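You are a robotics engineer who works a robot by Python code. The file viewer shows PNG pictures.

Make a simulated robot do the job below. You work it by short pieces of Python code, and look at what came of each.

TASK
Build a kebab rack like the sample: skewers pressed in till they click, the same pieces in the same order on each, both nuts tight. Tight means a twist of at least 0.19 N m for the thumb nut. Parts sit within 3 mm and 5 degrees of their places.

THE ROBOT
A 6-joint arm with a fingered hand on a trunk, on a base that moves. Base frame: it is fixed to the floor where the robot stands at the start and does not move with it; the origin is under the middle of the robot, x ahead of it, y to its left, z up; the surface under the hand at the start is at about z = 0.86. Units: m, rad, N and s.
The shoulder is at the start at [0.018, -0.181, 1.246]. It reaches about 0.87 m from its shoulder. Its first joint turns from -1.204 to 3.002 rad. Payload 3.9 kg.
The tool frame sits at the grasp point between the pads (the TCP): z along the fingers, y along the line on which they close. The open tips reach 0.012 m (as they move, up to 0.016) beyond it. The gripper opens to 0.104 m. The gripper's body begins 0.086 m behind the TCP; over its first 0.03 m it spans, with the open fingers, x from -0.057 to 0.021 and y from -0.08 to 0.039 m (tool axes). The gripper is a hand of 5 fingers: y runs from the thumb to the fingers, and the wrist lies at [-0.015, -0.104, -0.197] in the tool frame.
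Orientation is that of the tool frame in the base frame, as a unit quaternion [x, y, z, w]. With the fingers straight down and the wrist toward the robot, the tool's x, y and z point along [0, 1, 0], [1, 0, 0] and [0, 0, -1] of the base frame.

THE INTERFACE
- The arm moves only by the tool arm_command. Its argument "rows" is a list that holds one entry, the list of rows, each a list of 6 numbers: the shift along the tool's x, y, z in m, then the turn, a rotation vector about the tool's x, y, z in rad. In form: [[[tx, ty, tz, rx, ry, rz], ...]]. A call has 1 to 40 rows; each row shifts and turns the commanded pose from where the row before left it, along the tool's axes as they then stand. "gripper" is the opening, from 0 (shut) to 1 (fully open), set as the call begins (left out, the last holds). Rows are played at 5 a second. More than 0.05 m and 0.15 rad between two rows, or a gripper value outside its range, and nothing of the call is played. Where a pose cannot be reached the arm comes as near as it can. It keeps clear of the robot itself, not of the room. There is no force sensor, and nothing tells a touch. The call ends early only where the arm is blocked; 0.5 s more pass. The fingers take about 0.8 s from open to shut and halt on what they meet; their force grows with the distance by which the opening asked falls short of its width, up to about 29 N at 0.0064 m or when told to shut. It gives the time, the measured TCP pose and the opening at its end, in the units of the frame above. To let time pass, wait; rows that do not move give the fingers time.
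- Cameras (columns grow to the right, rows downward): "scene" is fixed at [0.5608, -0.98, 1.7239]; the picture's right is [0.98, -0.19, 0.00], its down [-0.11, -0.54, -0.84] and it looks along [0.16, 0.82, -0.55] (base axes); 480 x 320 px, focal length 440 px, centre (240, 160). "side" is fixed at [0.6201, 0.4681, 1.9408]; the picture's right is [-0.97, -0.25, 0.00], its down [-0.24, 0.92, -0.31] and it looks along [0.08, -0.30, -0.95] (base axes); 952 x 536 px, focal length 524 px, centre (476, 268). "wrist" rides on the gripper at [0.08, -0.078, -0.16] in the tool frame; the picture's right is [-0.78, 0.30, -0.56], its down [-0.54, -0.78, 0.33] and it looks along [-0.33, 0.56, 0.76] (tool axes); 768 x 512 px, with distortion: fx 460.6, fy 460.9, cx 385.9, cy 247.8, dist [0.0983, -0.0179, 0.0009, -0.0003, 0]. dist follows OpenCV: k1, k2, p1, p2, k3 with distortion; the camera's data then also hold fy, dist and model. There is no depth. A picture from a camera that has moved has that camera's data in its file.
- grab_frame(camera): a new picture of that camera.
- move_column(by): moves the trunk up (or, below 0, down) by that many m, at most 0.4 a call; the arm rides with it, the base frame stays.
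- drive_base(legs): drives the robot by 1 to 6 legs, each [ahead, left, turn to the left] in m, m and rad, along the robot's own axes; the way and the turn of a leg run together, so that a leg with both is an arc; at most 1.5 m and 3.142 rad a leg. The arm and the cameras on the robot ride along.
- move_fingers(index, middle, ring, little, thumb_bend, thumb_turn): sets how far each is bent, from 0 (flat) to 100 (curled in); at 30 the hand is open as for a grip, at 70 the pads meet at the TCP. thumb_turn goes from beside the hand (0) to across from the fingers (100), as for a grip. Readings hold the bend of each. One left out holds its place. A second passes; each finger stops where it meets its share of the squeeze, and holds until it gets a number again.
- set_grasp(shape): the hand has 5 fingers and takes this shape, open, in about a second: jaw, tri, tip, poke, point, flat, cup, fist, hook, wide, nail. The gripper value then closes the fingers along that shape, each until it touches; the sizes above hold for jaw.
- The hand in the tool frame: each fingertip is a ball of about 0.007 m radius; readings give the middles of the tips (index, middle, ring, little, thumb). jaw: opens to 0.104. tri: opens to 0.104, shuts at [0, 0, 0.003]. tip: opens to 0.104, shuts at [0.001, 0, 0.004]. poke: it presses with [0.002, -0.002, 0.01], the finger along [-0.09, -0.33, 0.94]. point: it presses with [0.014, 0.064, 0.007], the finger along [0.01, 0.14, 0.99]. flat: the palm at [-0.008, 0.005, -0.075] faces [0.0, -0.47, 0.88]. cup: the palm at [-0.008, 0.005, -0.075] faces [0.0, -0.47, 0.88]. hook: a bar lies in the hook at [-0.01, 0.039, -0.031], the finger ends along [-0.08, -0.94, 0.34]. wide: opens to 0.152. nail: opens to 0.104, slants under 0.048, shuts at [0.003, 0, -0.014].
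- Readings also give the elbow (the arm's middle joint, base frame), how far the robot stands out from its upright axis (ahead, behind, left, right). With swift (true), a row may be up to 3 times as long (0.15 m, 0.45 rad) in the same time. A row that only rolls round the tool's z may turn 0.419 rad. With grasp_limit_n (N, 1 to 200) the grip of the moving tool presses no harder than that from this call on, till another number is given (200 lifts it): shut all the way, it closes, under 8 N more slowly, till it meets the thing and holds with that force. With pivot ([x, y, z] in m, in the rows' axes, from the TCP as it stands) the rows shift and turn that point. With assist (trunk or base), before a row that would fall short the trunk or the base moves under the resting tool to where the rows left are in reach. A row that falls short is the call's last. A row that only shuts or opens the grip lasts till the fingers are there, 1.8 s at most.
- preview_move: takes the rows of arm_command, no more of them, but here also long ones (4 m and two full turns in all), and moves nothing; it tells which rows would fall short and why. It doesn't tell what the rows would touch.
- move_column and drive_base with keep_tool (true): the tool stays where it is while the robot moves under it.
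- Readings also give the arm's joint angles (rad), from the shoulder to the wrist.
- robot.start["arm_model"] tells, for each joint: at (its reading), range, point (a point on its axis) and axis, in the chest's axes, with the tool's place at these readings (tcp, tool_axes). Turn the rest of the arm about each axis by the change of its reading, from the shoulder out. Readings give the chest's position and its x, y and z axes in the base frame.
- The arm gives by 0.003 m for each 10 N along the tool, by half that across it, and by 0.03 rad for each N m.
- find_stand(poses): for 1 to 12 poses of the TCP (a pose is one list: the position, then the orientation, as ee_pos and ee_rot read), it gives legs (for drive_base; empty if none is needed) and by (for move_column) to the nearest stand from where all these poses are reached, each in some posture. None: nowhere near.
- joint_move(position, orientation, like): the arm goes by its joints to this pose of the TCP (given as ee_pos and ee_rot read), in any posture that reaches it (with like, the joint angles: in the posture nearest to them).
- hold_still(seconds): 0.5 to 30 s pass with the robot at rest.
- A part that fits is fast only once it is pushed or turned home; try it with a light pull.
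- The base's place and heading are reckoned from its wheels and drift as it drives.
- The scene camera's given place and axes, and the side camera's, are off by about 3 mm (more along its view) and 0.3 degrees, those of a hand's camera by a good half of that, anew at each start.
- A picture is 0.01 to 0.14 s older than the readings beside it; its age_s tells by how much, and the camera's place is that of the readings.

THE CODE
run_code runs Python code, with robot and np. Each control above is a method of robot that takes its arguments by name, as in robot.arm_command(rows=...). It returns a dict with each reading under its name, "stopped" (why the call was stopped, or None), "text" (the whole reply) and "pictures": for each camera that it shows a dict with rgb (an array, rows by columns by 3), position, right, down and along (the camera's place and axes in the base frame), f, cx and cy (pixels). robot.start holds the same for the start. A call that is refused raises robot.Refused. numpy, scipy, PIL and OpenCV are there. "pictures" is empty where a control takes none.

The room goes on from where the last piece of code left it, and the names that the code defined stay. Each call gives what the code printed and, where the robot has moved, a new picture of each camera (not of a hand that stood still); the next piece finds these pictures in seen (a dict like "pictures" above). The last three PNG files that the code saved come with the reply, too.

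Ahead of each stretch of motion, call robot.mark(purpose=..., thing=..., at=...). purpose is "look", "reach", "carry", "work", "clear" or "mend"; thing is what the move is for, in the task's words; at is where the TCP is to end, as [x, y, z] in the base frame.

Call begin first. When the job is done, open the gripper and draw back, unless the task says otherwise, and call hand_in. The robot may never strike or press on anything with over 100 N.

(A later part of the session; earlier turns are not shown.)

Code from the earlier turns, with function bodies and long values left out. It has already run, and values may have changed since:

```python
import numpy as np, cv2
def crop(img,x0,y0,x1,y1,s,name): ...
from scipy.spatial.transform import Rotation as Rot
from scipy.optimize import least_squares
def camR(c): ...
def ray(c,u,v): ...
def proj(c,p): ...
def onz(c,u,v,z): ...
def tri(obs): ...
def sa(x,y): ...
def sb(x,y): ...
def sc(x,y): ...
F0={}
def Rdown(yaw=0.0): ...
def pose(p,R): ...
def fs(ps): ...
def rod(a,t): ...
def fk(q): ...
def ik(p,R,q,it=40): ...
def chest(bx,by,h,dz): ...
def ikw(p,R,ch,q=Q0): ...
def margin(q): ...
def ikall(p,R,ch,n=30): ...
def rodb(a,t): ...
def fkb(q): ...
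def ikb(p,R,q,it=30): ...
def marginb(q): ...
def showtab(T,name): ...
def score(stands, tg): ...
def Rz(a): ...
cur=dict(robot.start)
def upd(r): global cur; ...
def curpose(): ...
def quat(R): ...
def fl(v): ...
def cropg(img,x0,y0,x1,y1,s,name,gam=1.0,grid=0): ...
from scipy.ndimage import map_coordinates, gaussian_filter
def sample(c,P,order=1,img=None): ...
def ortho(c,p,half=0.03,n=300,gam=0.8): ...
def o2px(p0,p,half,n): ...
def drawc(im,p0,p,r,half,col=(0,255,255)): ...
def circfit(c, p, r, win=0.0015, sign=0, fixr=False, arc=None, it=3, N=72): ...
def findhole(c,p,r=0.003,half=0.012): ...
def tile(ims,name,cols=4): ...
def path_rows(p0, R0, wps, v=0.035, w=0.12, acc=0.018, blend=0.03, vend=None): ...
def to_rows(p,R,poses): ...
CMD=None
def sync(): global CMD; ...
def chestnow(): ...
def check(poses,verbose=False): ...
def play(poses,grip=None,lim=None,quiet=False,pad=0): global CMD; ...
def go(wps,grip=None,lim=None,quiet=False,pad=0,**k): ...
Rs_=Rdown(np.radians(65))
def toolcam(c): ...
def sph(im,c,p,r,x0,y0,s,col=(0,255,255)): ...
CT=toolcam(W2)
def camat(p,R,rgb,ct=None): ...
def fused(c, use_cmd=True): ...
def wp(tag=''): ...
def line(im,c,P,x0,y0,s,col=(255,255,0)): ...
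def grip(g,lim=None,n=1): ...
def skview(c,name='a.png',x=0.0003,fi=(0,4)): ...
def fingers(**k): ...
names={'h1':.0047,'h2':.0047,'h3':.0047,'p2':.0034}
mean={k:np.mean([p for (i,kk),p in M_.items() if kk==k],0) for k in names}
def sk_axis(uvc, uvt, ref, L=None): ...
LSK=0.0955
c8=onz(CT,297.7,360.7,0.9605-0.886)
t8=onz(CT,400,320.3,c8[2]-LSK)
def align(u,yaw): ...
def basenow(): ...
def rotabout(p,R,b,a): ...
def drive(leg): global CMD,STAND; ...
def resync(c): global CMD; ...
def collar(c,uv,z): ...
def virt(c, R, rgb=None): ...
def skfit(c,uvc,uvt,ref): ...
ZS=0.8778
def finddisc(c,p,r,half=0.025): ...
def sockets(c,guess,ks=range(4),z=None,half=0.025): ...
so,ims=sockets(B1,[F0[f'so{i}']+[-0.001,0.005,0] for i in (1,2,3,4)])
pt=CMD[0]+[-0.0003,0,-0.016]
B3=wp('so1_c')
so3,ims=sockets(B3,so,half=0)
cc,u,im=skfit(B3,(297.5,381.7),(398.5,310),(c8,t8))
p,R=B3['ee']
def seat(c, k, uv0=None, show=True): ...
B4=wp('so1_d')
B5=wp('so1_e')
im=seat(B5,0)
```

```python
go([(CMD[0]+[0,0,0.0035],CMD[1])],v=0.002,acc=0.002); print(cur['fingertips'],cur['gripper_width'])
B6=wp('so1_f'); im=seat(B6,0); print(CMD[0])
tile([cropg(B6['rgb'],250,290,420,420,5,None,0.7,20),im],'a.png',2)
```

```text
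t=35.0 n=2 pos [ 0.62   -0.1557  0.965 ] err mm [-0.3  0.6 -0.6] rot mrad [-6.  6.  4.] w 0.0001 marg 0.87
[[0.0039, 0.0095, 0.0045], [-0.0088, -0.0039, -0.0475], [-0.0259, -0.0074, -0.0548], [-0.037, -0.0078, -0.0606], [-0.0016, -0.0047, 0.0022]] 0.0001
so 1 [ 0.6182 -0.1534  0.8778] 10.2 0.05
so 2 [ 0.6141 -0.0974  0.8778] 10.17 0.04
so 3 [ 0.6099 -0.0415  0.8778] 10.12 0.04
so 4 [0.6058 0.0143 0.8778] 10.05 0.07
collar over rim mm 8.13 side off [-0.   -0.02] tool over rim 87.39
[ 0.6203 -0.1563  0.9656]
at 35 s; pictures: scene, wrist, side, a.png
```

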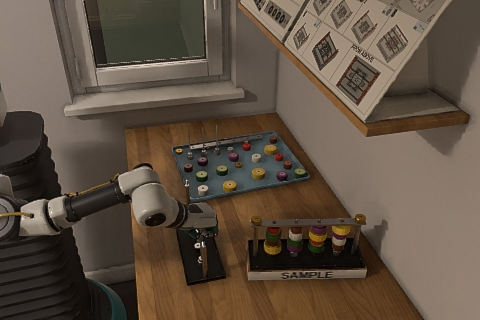

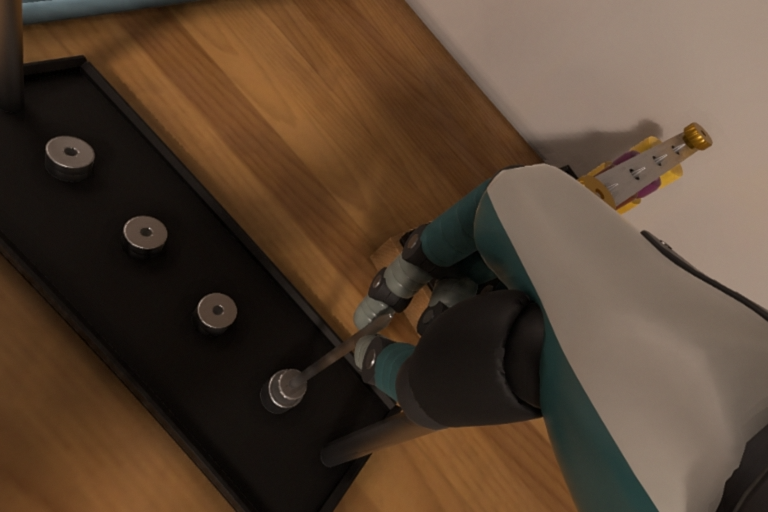

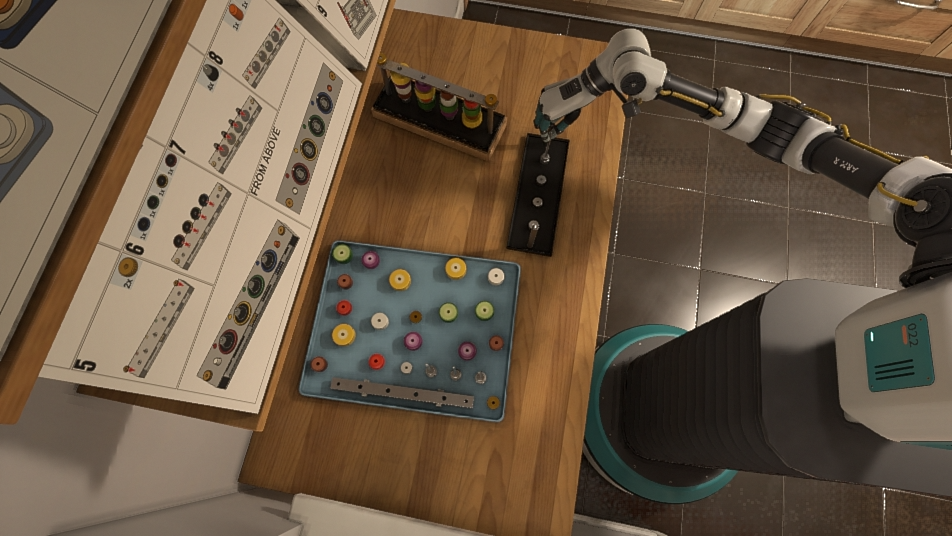

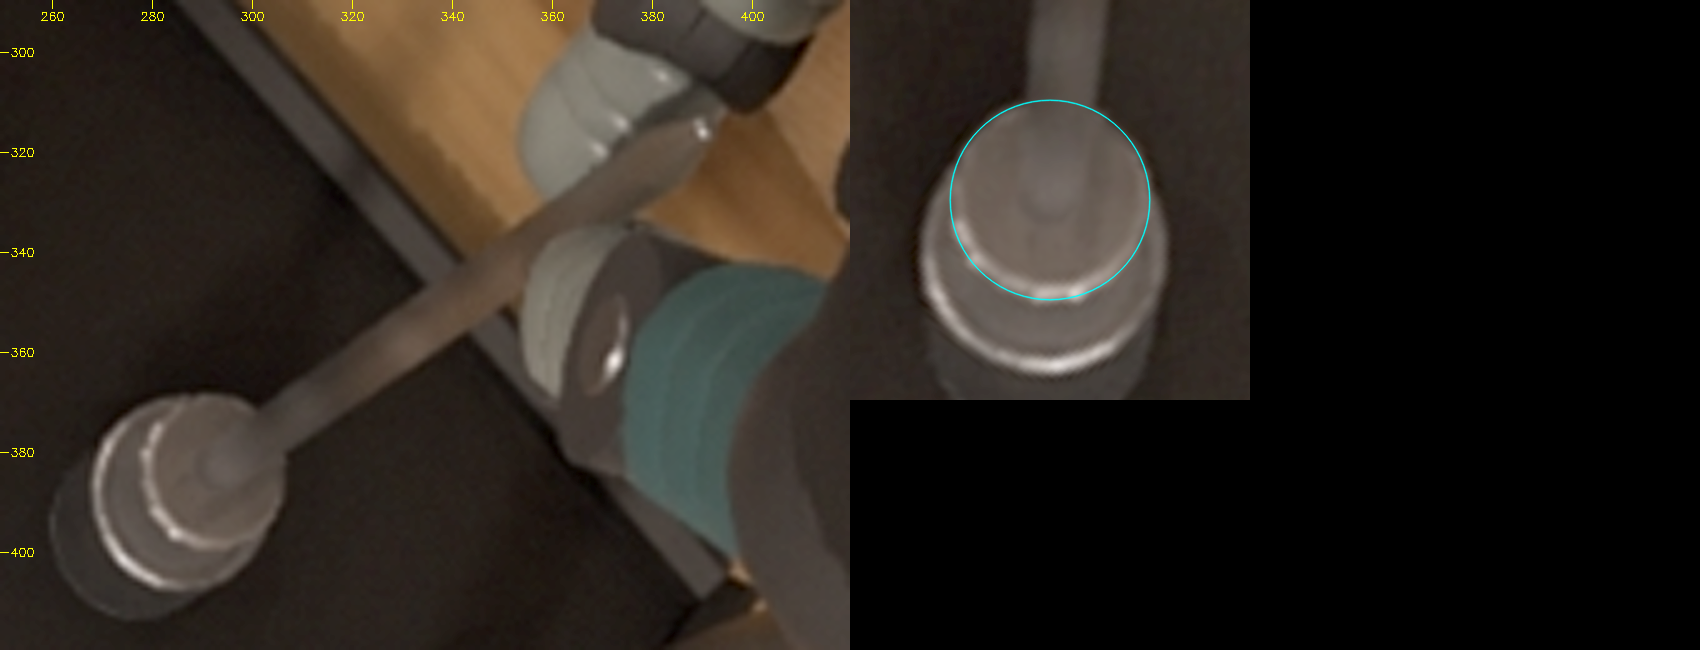

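```python
SO=np.array([so[i] for i in range(4)])
HOLD={4:np.array([0.7852,0.3761]),3:np.array([0.7355,0.3697]),2:np.array([0.6858,0.3635]),1:np.array([0.6362,0.3572])}
def pre(p,R,h):
    b=basenow(); return rotabout(p,R,b,b[2]-h)
def turn_to(h): return drive([0,0,h-basenow()[2]])
H_TRAY=0.788; H_RACK=0.116
robot.mark(purpose='clear',thing='skewer',at=fl(CMD[0]+[0,0,0.04]))
r=grip(0.13); print(r['shape'])
tgt=np.r_[HOLD[3],1.012]; p_,R_=pre(tgt,Rs_,H_TRAY)
robot.mark(purpose='reach',thing='skewer',at=fl(np.r_[HOLD[3],0.96]))
go([(np.r_[CMD[0][:2],1.012],CMD[1]),(p_,R_)],v=0.03,acc=0.012,blend=0.015)
turn_to(H_TRAY)
A=resync(wp('sk3_a')); print(cur['fingertips'])
def rodfind(c,xy,half=0.015):
    p=finddisc(c,np.r_[xy,0.886],0.008,half)
    return p
for k,r_ in names.items():
    p,rr,e=findhole(A,mean[k],r_,0.014); print(k,np.round((p-mean[k])*1000,1),round(e,2))
cropg(A['rgb'],140,290,440,430,4,'a.png',0.7,20);
```

```text
t 36.5 w 0.0132 [65.0, 93.0, 95.0, 96.0, 66.0, 100.0] [0.0016, 0.0139, 0.0031] [-0.0088, -0.0039, -0.0475] [0.0002, -0.0149, 0.0034] err [ 0.8 -0.9 -1.3]
tip
t=38.1 n=6 pos [ 0.671  -0.0887  1.0112] err mm [ 1.3  0.1 -0.8] rot mrad [-5.  3.  4.] w 0.0128 marg 0.52
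t 40.2 base [0.0479 0.2364 0.793 ] pos [0.7366 0.3685 1.011 ] err [-2.  -6.1 -1. ] rot [-4. -1.  0.]
[[0.0016, 0.0139, 0.0031], [-0.0088, -0.0039, -0.0475], [-0.0259, -0.0074, -0.0548], [-0.037, -0.0078, -0.0606], [0.0002, -0.0149, 0.0034]]
h1 [-0.6  4.8  0. ] 0.04
h2 [-0.6  5.2  0. ] 0.06
h3 [-0.6  5.6  0. ] 0.09
p2 [0.  5.4 0. ] 0.03
at 40 s; pictures: scene, wrist, side, a.png
```

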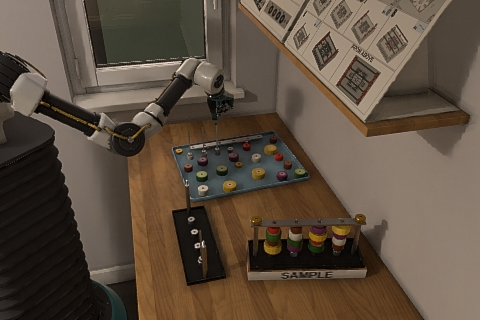

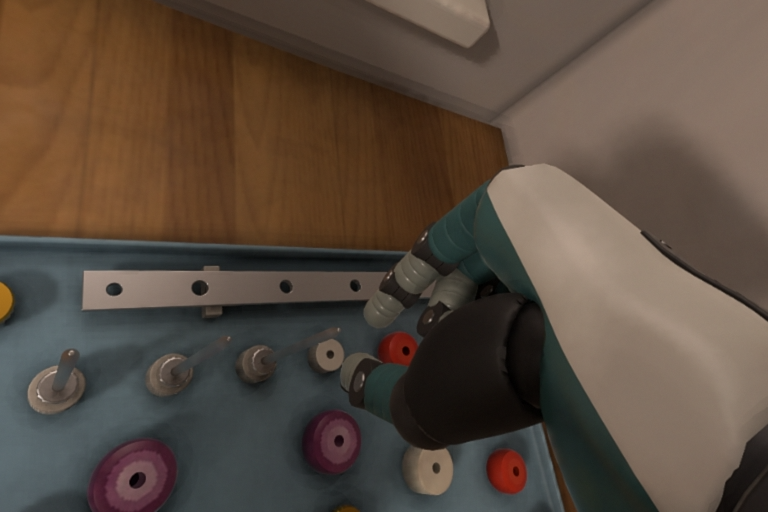

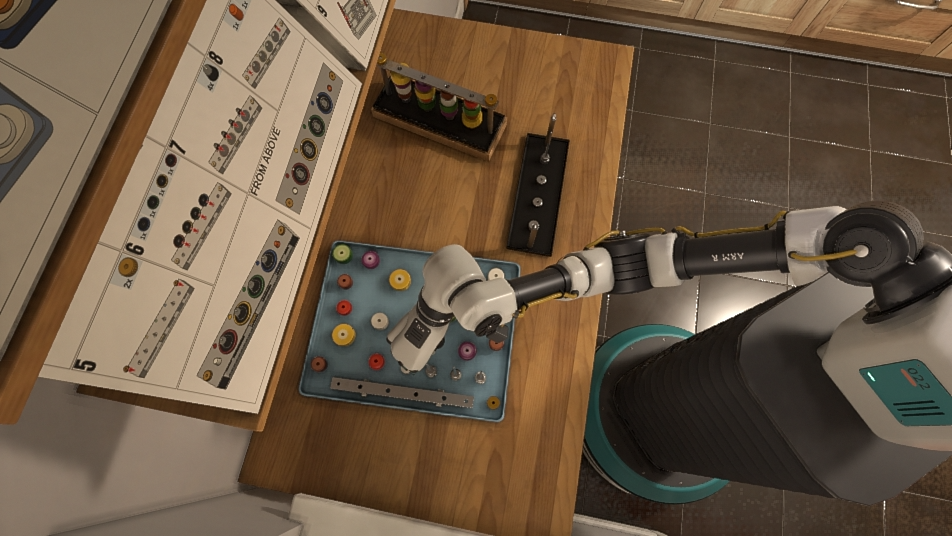

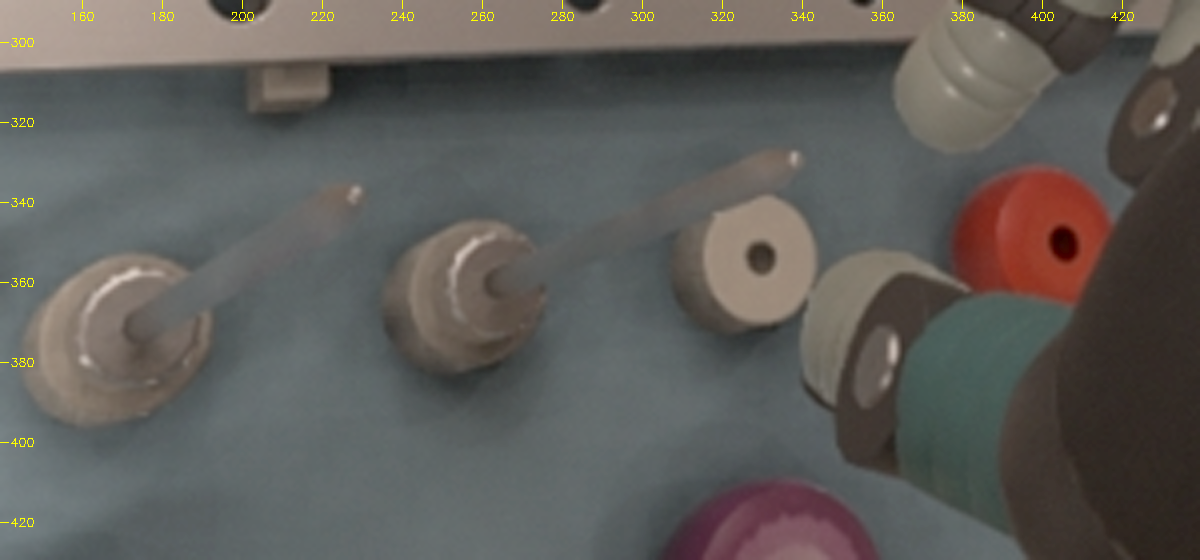

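```python
MAP={k:v+np.array([-0.0043,0.0012,0]) for k,v in F0.items()}; MAP.update({k:v.copy() for k,v in mean.items()})
for k in ['so1','so2','so3','so4','post0','post1']: MAP[k]=F0[k]+[-0.0045,-0.0005,0]
TW=np.zeros(3) # map -> odometry: turn about PIV, then shift
PIV=np.array([0.05,0.235,0])
def m2o(p): return PIV+Rz(TW[2])@(np.array(p)-PIV)+[TW[0],TW[1],0]
def o2m(p): return PIV+Rz(-TW[2])@(np.array(p)-PIV-[TW[0],TW[1],0])
def fitT(obs,show=True):
    global TW
    T0=TW.copy()
    def f(x):
        global TW; TW=x
        return np.r_[np.concatenate([(m2o(MAP[k])-p)[:2]/0.0006 for k,p in obs.items()]),(x[:2]-T0[:2])/0.003,(x[2]-T0[2])/0.012]
    s=least_squares(f,T0,loss='soft_l1',x_scale=0.001); TW=s.x
    if show: print('TW',np.round(TW*1000,1),{k:np.round((p-m2o(MAP[k]))[:2]*1000,1).tolist() for k,p in obs.items()})
def hidden(c,p):
    u,v=proj(c,p); return not(20<u<748 and 20<v<492) or cv2.pointPolygonTest(HAND,(float(u),float(v)),True)>-12
HAND=np.array([[350,300],[400,220],[490,165],[560,160],[768,310],[768,512],[575,512],[545,425],[430,460],[335,420],[335,360]],np.int32)
def locate(c,ks,half=0.014):
    obs={}
    for k in ks:
        g=m2o(MAP[k])
        if hidden(c,g): continue
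        r0=0.0047 if k in('h1','h2','h3','h4') else 0.0034
        p,rr,e=findhole(c,g,r0,half)
        if e<0.15 and abs(rr-r0)<0.0006: obs[k]=p
    fitT(obs); return obs
locate(A,['h0','h1','h2','h3','p2','p3','w2','r2'])
ZT=0.9812
t=onz(A,338.5,329.3,ZT); print('tip',t,'holder',m2o(np.r_[HOLD[3],0]), 'collar',onz(A,263.5,359.8,0.886))
def down_on_rod(xy):
    R=Rot.from_rotvec(Rot.from_matrix(CMD[1]@Rs_.T).as_rotvec()*[0,0,1]).as_matrix()@Rs_
    p=np.r_[xy,0]-R@np.array([0.0012,0.0,0]); p[2]=0.9605
    go([(np.r_[p[:2],0.998],R),(p,R)],v=0.016,acc=0.008,blend=0.008)
    c=wp('rod'); skview(c,x=0.0012); print(cur['fingertips']); return c
xy=0.75*t[:2]+0.25*m2o(np.r_[HOLD[3],0])[:2]
A=down_on_rod(xy)
```

```text
TW [ 0.9 -0.2  7.7] {'h0': [0.7, -0.2], 'h1': [-0.1, 0.1], 'h2': [-0.1, 0.1], 'p2': [-0.2, -0.1], 'p3': [0.2, -0.1], 'w2': [-0.2, 0.2]}
tip [0.7355 0.3757 0.9812] holder [0.7353 0.3747 0.    ] collar [0.7349 0.3757 0.886 ]
t=42.2 n=5 pos [0.736  0.3753 0.9627] err mm [-0.6  0.4  2.2] rot mrad [-2. -2.  1.] w 0.0128 marg 0.54
[[0.0016, 0.0139, 0.0031], [-0.0088, -0.0039, -0.0475], [-0.0259, -0.0074, -0.0548], [-0.037, -0.0078, -0.0606], [0.0002, -0.0149, 0.0034]]
at 42 s; pictures: scene, wrist, side, a.png
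```

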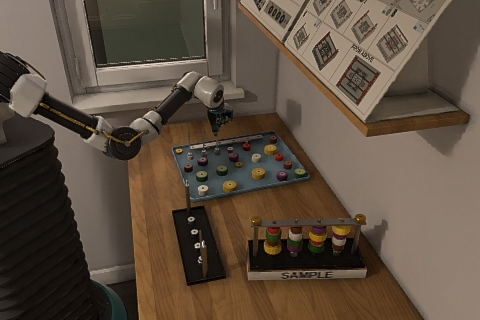

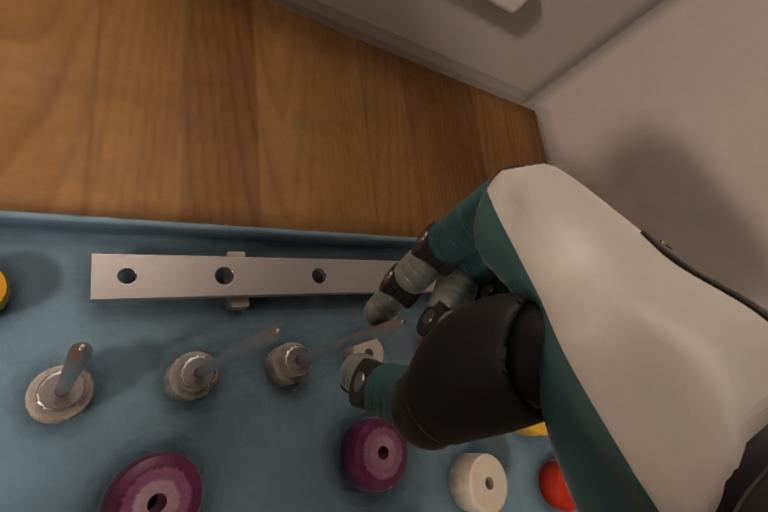

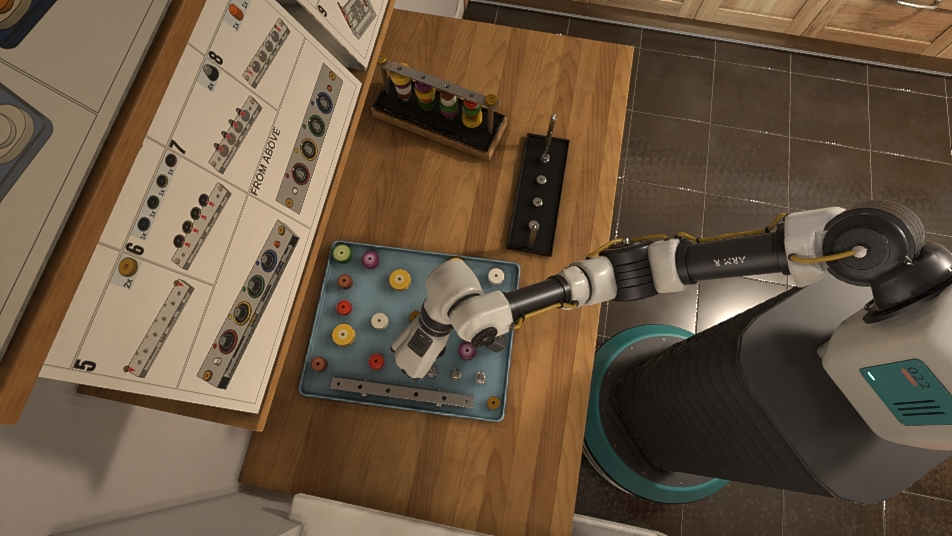

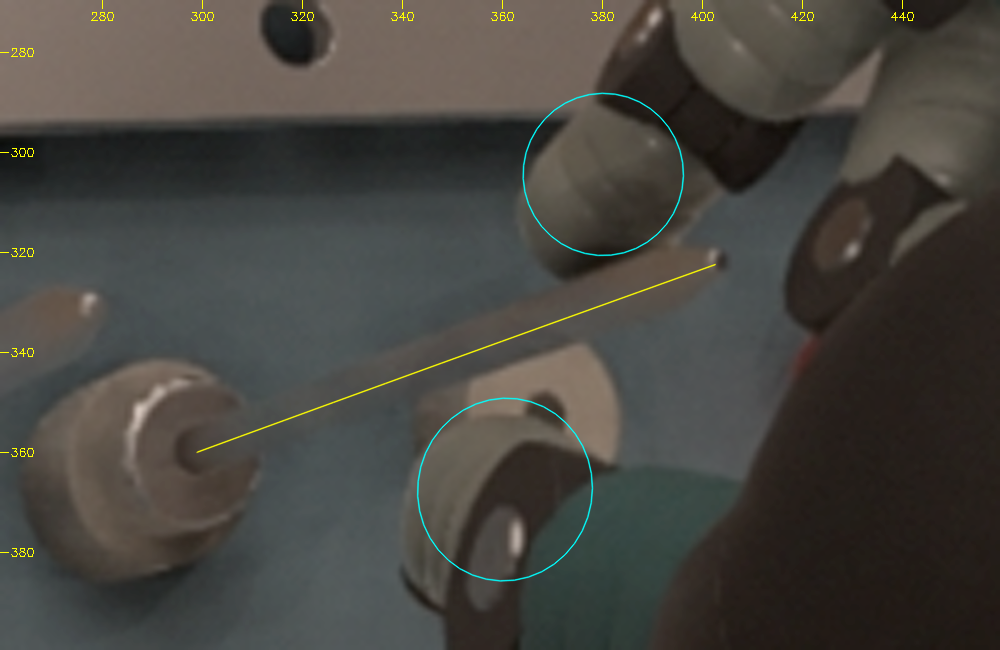

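```python
U_=u.copy(); CC_=np.array([-0.002,-0.0107,0.0736]); U_=np.array([-0.07,-0.14,0.9877])
def pinch_ok():
    f=np.array(cur['fingertips']); return f[0,1]-f[4,1]>0.0125 and abs(f[0,0]-f[4,0])<0.008
def carry_skewer(k,via=None):
    global B
    g=m2o(MAP[f'so{k}']); Rt=align(U_,np.radians(27)); pt=np.r_[g[:2]+[0.006,0.002],0.933]-Rt@CC_
    robot.mark(purpose='carry',thing='skewer',at=fl(pt-[0,0,0.047]))
    p_,R_=pre(pt,Rt,H_RACK)
    go([(np.r_[CMD[0][:2],1.006],CMD[1])]+(via or [])+[(p_,R_)],v=0.025,acc=0.006,blend=0.015)
    turn_to(H_RACK); B=resync(wp('so')); print(cur['fingertips'])
    cropg(B['rgb'],200,280,440,440,4,'a.png',0.7,20)
fingers(index=73,thumb_bend=73)
Ar=wp('rod_ref'); cropg(Ar['rgb'],270,290,420,390,6,'b.png',0.7,10)
if pinch_ok(): carry_skewer(2)
```

```text
t 43.5 w 0.0007 [68.0, 93.0, 95.0, 96.0, 71.0, 100.0] [0.0022, 0.0095, 0.0031] [-0.0088, -0.0039, -0.0475] [-0.0005, -0.0062, 0.0027]
t=45.5 n=7 pos [0.7054 0.3355 1.0086] err mm [-1.8  0.9  1.3] rot mrad [-5. -2. -2.] w 0.0006 marg 0.56
t 47.5 base [0.0478 0.2348 0.112 ] pos [ 0.6237 -0.1004  1.0075] err [1.8 3.5 0.2] rot [ 0. -3.  5.]
[[0.0039, 0.0111, 0.0038], [-0.0088, -0.0039, -0.0475], [-0.0259, -0.0074, -0.0548], [-0.037, -0.0078, -0.0606], [-0.002, -0.0041, 0.0015]]
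at 48 s; pictures: scene, wrist, side, b.png, a.png
```

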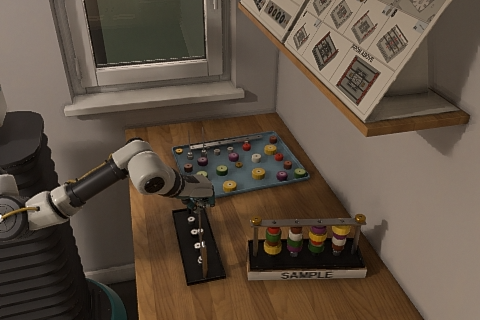

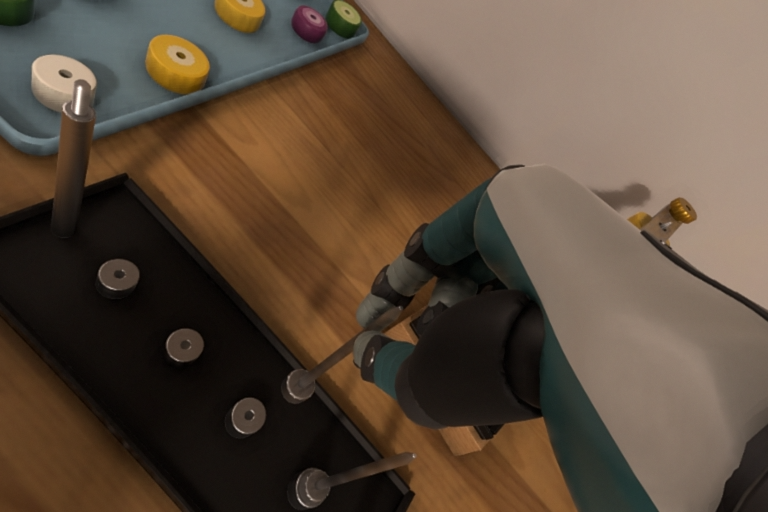

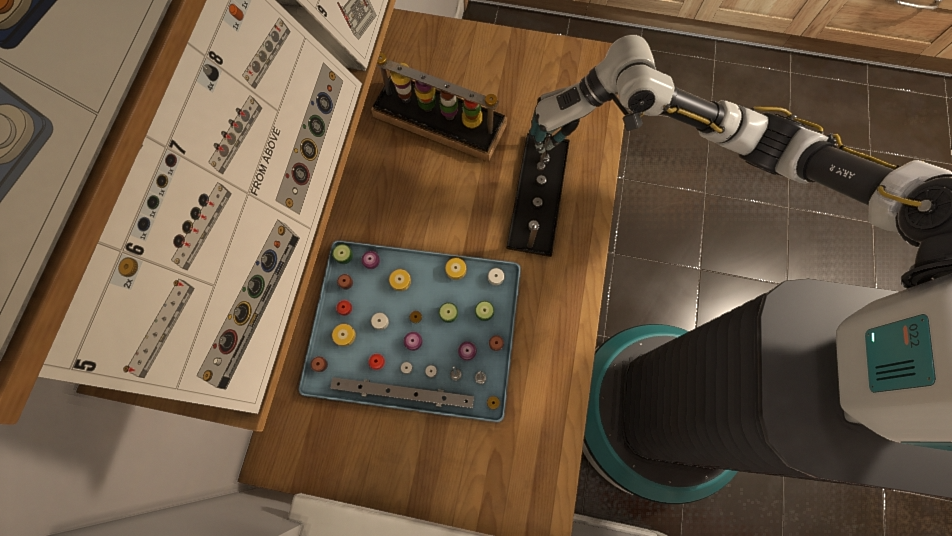

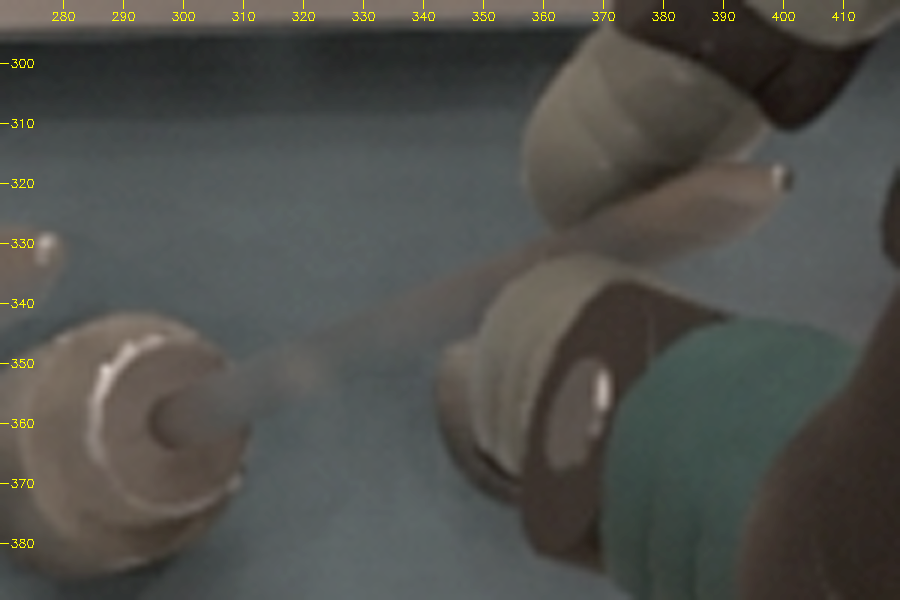

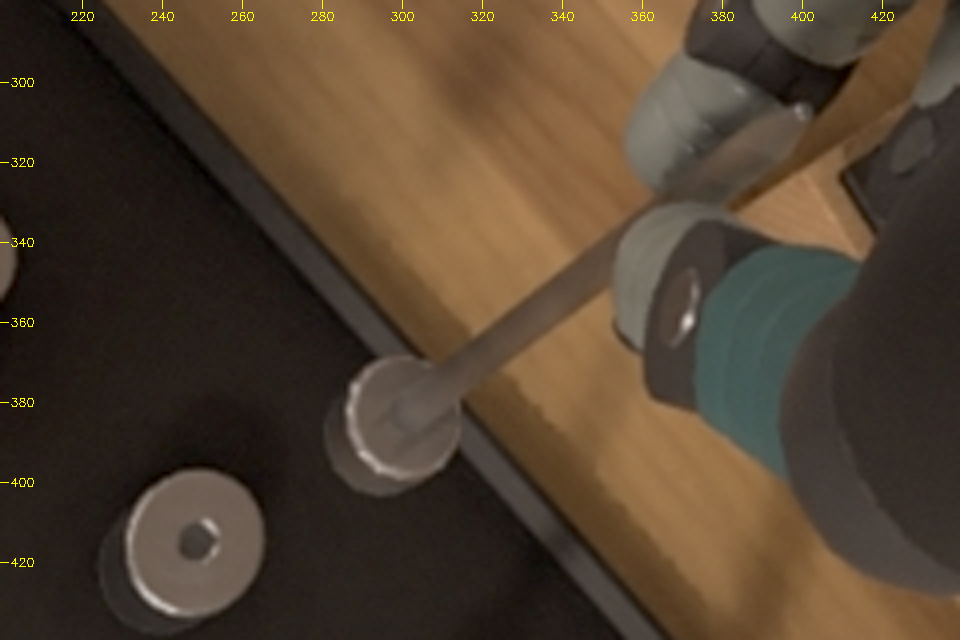

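```python
def rack_from(c,ks,half=0.022):
    global so
    s,ims=sockets(c,[m2o(MAP[f'so{i}']) for i in (1,2,3,4)],ks=ks,half=half)
    fitT({f'so{i+1}':p for i,p in s.items()},show=True)
    so={i:(s[i] if i in s else np.r_[m2o(MAP[f'so{i+1}'])[:2],ZS]) for i in range(4)}
    return s
# make the rack's map points exactly as measured
d=(SO[3]-SO[0]);d/=np.linalg.norm(d); cen=SO.mean(0); ang=np.arctan2(-d[0],d[1]); print('row heading',np.degrees(ang))
c0=np.mean([MAP[f'so{i}'] for i in (1,2,3,4)],0); a0=ang-0.0095; RACK_D=np.array([-np.sin(a0),np.cos(a0),0])
for i,s_ in enumerate([-0.084,-0.028,0.028,0.084]): MAP[f'so{i+1}']=np.r_[(c0+RACK_D*s_)[:2],ZS]
def mkref(uvc,uvt,zt):
    c_=onz(CT,*uvc,zt-0.886); return c_,onz(CT,*uvt,c_[2]-LSK)
def insert(k,ref,uvc,uvt,free):
    i=k-1
    s=rack_from(B,free)
    cc,u,im=skfit(B,uvc,uvt,ref)
    yaw=np.radians(27); Rt=align(u,yaw); pt=so[i]+[0,0,0.026]-Rt@cc
    go([(pt,Rt)],v=0.012,acc=0.005)
    c=wp('so_b'); s2,ims=sockets(c,so,ks=free,half=0)
    cc,u,im=skfit(c,proj(CT,cc),uvt,ref)
    p,R=c['ee']; col=p+R@cc; pin=p+R@(cc+u*0.019); e=s2[i]-pin; print('pin error mm',np.round(e*1000,2),'axis',R@u)
    tile([cropg(c['rgb'],250,290,420,420,4,None,0.7,20),cv2.resize(im,(300,300))],'a.png',2)
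    return e,col[2]-ZS
def press(k,e,h,free):
    p0=CMD[0].copy(); p1=p0+[e[0]+0.0002,e[1],-0.004]; p2=np.r_[p1[:2],p0[2]-(h-0.008)-0.005]
    robot.mark(purpose='work',thing='skewer',at=fl(p2))
    go([(p1,CMD[1]),(p2,CMD[1])],v=0.004,acc=0.002,blend=0.002); print(cur['fingertips'])
    c=wp('pressed'); return c,seat2(c,k-1,free)
def seat2(c,i,free):
    s,ims=sockets(c,so,ks=free,half=0); s0=s[i]
    p,rr,e=circfit(c,s0+[0,0,0.009],0.008,0.0012,0,fixr=True)
    o,d=ray(c,*proj(c,p)); t=np.dot((s0-o)[:2],d[:2])/np.dot(d[:2],d[:2]); q=o+d*t
    print('collar over rim mm',round((q[2]-s0[2])*1000,2),'side off',np.round((q-s0)[:2]*1000,2),'tool z',c['ee'][0][2].round(4),'cmd',CMD[0][2].round(4))
    tile([cropg(c['rgb'],250,290,420,420,4,None,0.7,20),drawc(ortho(c,p,0.016,400,0.6),p,p,rr,0.016)],'b.png',2)
    return q[2]-s0[2],np.linalg.norm((q-s0)[:2])
ref=mkref((298,360),(399.5,319.3),0.9613)
e,h=insert(2,ref,(300,383.5),(400,307),[1,2,3])
if np.linalg.norm(e[:2])<0.002: c,res=press(2,e,h,[1,2,3])
```

```text
row heading 4.175854908305675
so 2 [ 0.6152 -0.0971  0.8778] 10.12 0.03
so 3 [ 0.6111 -0.0415  0.8778] 10.12 0.05
so 4 [0.607  0.0142 0.8778] 10.06 0.06
TW [-0.1  0.2  9.7] {'so2': [0.0, 0.2], 'so3': [0.0, 0.0], 'so4': [-0.1, -0.2]}
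collar px [300.8158 383.5554] r 8.06 0.06 c [-0.0047 -0.0111  0.074 ] u [-0.0936 -0.1651  0.9818] pinch [0.002  0.0008 0.0034]
t=49.1 n=5 pos [ 0.6154 -0.0984  0.9787] err mm [ 0.3  1.3 -0. ] rot mrad [-1.  4. -2.] w 0.0006 marg 0.76
so 2 [ 0.6151 -0.0977  0.8778] 10.15 0.04
so 3 [ 0.6111 -0.0419  0.8778] 10.13 0.03
so 4 [0.607  0.0139 0.8778] 10.1 0.05
collar px [300.5306 383.3149] r 8.03 0.04 c [-0.0045 -0.011   0.074 ] u [-0.0917 -0.1646  0.9821] pinch [0.0021 0.0008 0.0034]
pin error mm [-0.11 -1.16 -7.34] axis [-0.0031  0.0022 -1.    ]
t=50.7 n=7 pos [ 0.6156 -0.0998  0.9583] err mm [0.4 1.1 2.9] rot mrad [-1. -1.  0.] w 0.0004 marg 0.86
[[0.0039, 0.0111, 0.0038], [-0.0088, -0.0039, -0.0475], [-0.0259, -0.0074, -0.0548], [-0.037, -0.0078, -0.0606], [-0.002, -0.0041, 0.0015]]
so 2 [ 0.6151 -0.0969  0.8778] 10.14 0.05
so 3 [ 0.6111 -0.0412  0.8778] 10.1 0.03
so 4 [0.6071 0.0146 0.8778] 10.1 0.06
collar over rim mm 8.17 side off [-0.   -0.06] tool z 0.9589 cmd 0.9554
at 51 s; pictures: scene, wrist, side, a.png, b.png
```

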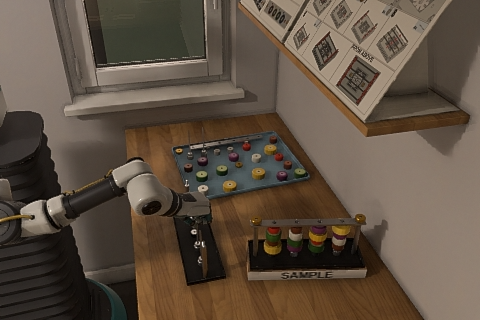

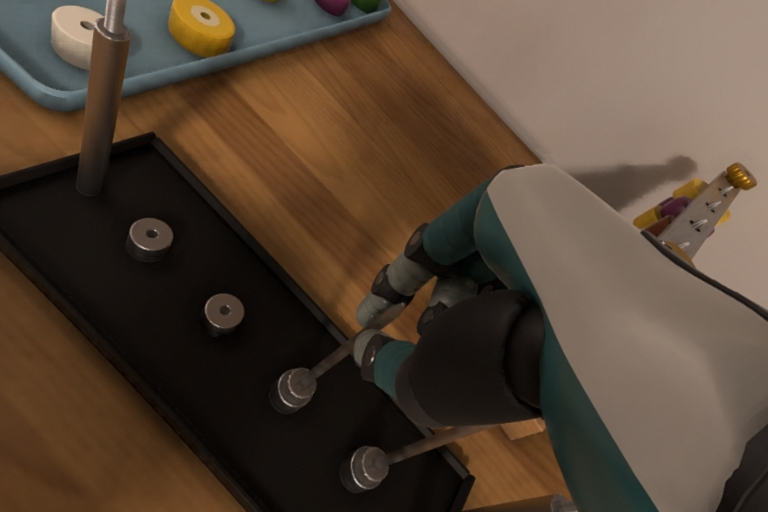

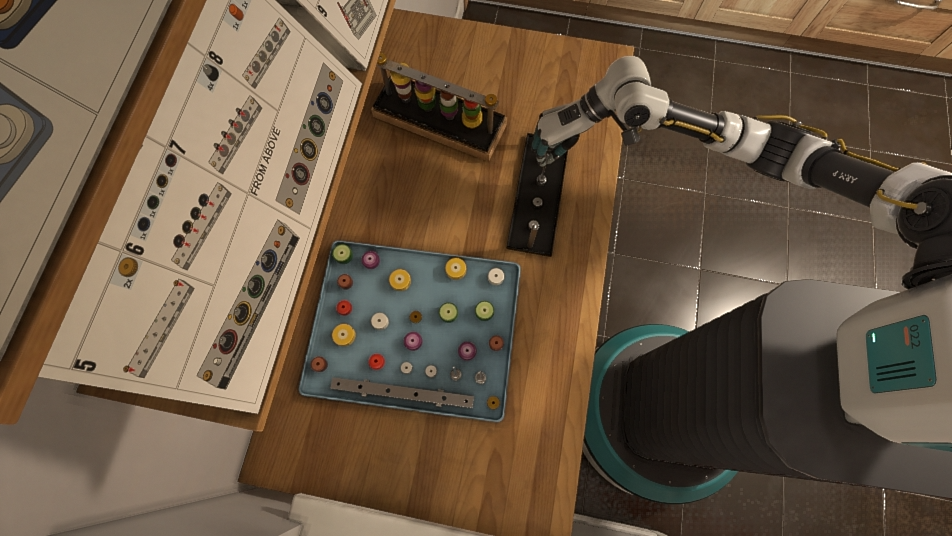

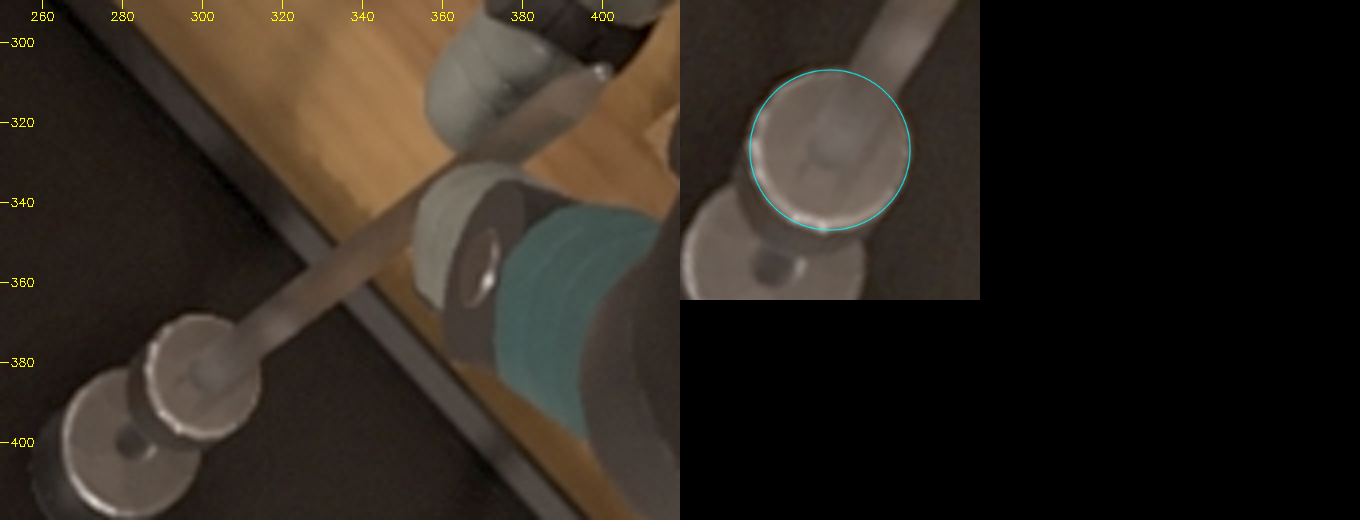

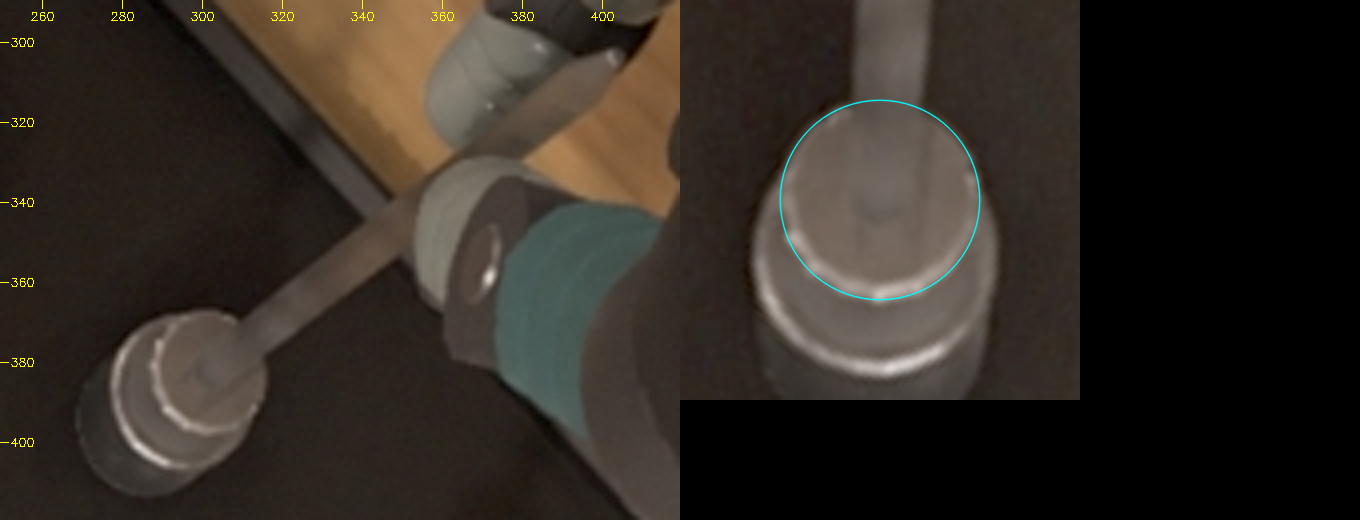

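```python
def pull(k,free):
    go([(CMD[0]+[0,0,0.0105],CMD[1])],v=0.004,acc=0.002)
    c=wp('pulled'); h,s=seat2(c,k-1,free); return h<0.0087
def tipfind(c,xy):
    # the bright glint near the skewer's point
    uv=proj(c,np.r_[xy,ZT]); x0,y0=int(uv[0])-9,int(uv[1])-9
    g=c['rgb'][y0:y0+19,x0:x0+19].astype(float).sum(2); d=gaussian_filter(g,0.8)-gaussian_filter(g,2.2)
    i,j=np.unravel_index(d.argmax(),d.shape); w=np.clip(d-0.5*d.max(),0,None); yy,xx=np.mgrid[:19,:19]; w*=np.hypot(yy-i,xx-j)<3
    return np.array([x0+(w*xx).sum()/w.sum(),y0+(w*yy).sum()/w.sum()]),uv
def next_skewer(n):
    global A
    robot.mark(purpose='clear',thing='skewer',at=fl(CMD[0]+[0,0,0.04])); grip(0.13)
    tgt=m2o(np.r_[HOLD[n],1.012]); p_,R_=pre(tgt,Rs_,H_TRAY)
    robot.mark(purpose='reach',thing='skewer',at=fl(np.r_[tgt[:2],0.96]))
    go([(np.r_[CMD[0][:2],1.012],CMD[1]),(p_,R_)],v=0.03,acc=0.012,blend=0.012)
    turn_to(H_TRAY); A=resync(wp('sk_a'))
    locate(A,['h0','h1','h2','h3','p2','p3','w2','r2','b2'])
    hx=m2o(np.r_[HOLD[n],0])[:2]; uv,uv0=tipfind(A,hx); t=onz(A,*uv,ZT); print('tip',uv,uv0,t,hx)
    cropg(A['rgb'],200,290,440,430,4,'c.png',0.7,20)
    assert np.linalg.norm(t[:2]-hx)<0.003
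    A=down_on_rod(0.75*t[:2]+0.25*hx)
if pull(2,[1,2,3]): next_skewer(2)
```

```text
t=52.0 n=4 pos [ 0.6147 -0.0995  0.9656] err mm [-0.5  1.4 -0.3] rot mrad [-2.  6. -1.] w 0.0008 marg 0.86
so 2 [ 0.6147 -0.097   0.8778] 10.18 0.05
so 3 [ 0.6107 -0.0411  0.8778] 10.15 0.04
so 4 [0.6066 0.0148 0.8778] 10.14 0.05
collar over rim mm 8.17 side off [-0.01 -0.1 ] tool z 0.9658 cmd 0.9659
t 53.5 w 0.0129 [64.0, 93.0, 95.0, 96.0, 65.0, 100.0] [0.0012, 0.014, 0.0042] [-0.0088, -0.0039, -0.0475] [0.0001, -0.0139, 0.0032] err [-2.1  0.8 -0.4]
t=55.0 n=5 pos [ 0.6288 -0.0579  1.011 ] err mm [-0.7 -0.9 -1. ] rot mrad [-3. -1. -1.] w 0.0131 marg 0.47
t 57.4 base [0.0471 0.2367 0.792 ] pos [0.6827 0.3719 1.0122] err [-0.5 -2.4  0.2] rot [-1. -4.  1.]
TW [ 1.1 -1.7  8. ] {'h0': [0.4, -0.2], 'h1': [-0.4, 0.1], 'p3': [0.1, -0.2], 'w2': [-0.1, 0.2]}
tip [341.393  363.5751] [347.0807 356.7783] [0.6828 0.3637 0.9812] [0.6858 0.3669]
Traceback (most recent call last):
  File "code41", line 23, in <module>
    if pull(2,[1,2,3]): next_skewer(2)
                        ~~~~~~~~~~~^^^
  File "code41", line 21, in next_skewer
    assert np.linalg.norm(t[:2]-hx)<0.003
           ^^^^^^^^^^^^^^^^^^^^^^^^^^^^^^
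AssertionError
at 57 s; pictures: scene, wrist, side, b.png, c.png
```

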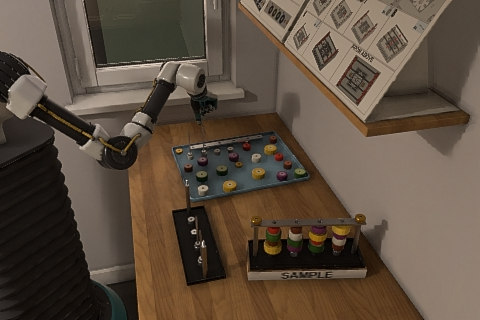

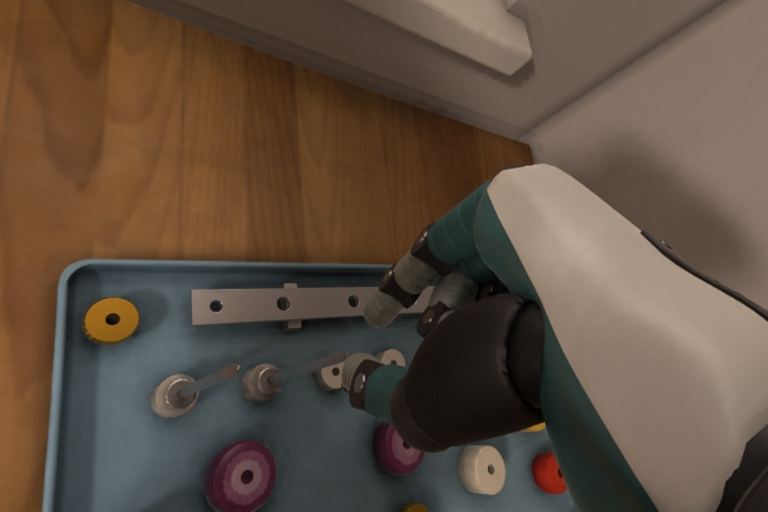

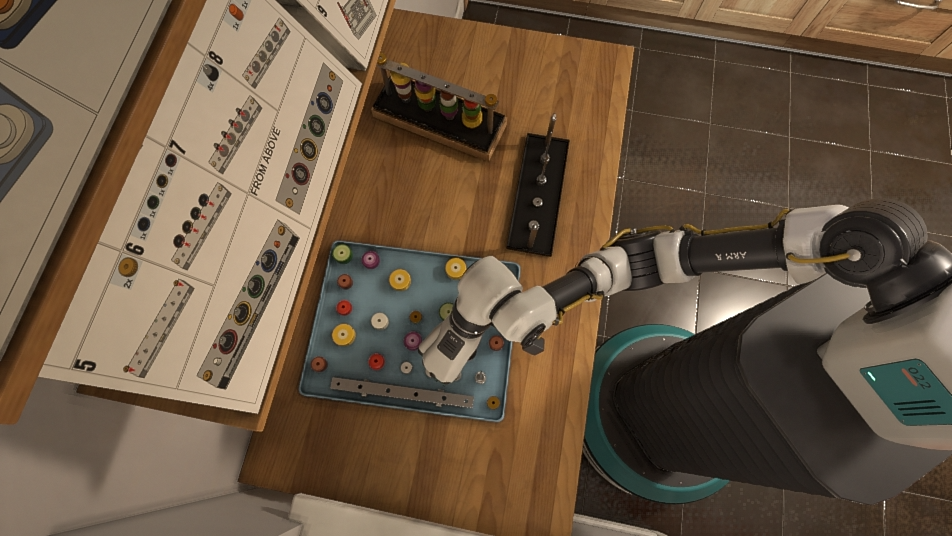

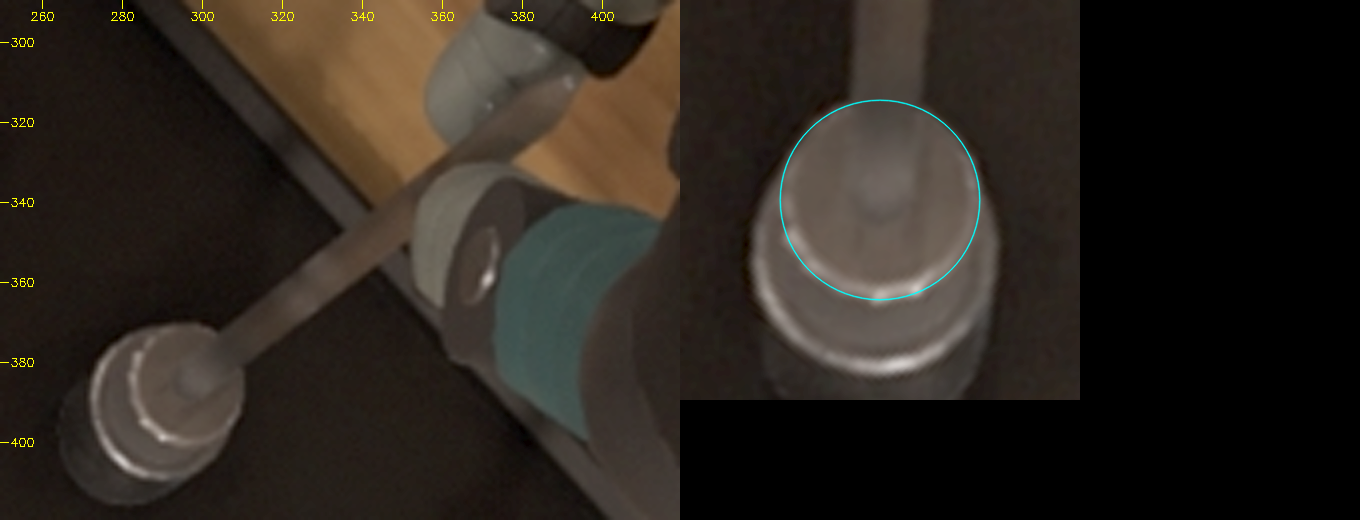

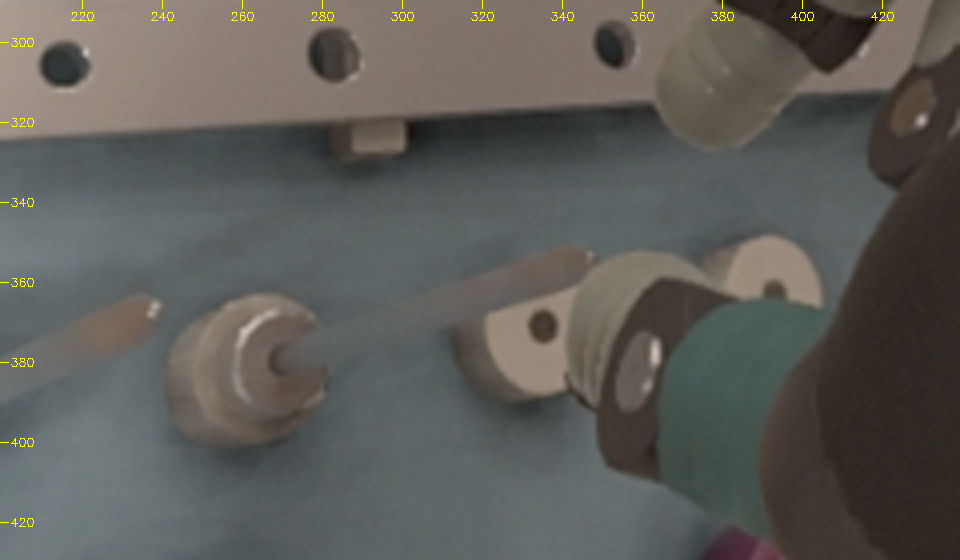

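```python
t=onz(A,347,353.7,ZT); hx=m2o(np.r_[HOLD[2],0])[:2]; print(t,hx,onz(A,270,379,0.886))
t1=onz(A,238,366.5,ZT); print(t1,m2o(np.r_[HOLD[1],0])); TIP1=o2m(t1)
A=down_on_rod(0.75*t[:2]+0.25*hx)
```

```text
[0.6858 0.3683 0.9812] [0.6858 0.3669] [0.6856 0.3679 0.886 ]
[0.6361 0.3617 0.9812] [0.6363 0.3602 0.    ]
t=59.4 n=5 pos [0.6861 0.3692 0.961 ] err mm [-0.8  1.8  0.5] rot mrad [-1. -4.  0.] w 0.0131 marg 0.49
[[0.0012, 0.014, 0.0042], [-0.0088, -0.0039, -0.0475], [-0.0259, -0.0074, -0.0548], [-0.037, -0.0078, -0.0606], [0.0004, -0.0149, 0.0035]]
at 59 s; pictures: scene, wrist, side, a.png
```

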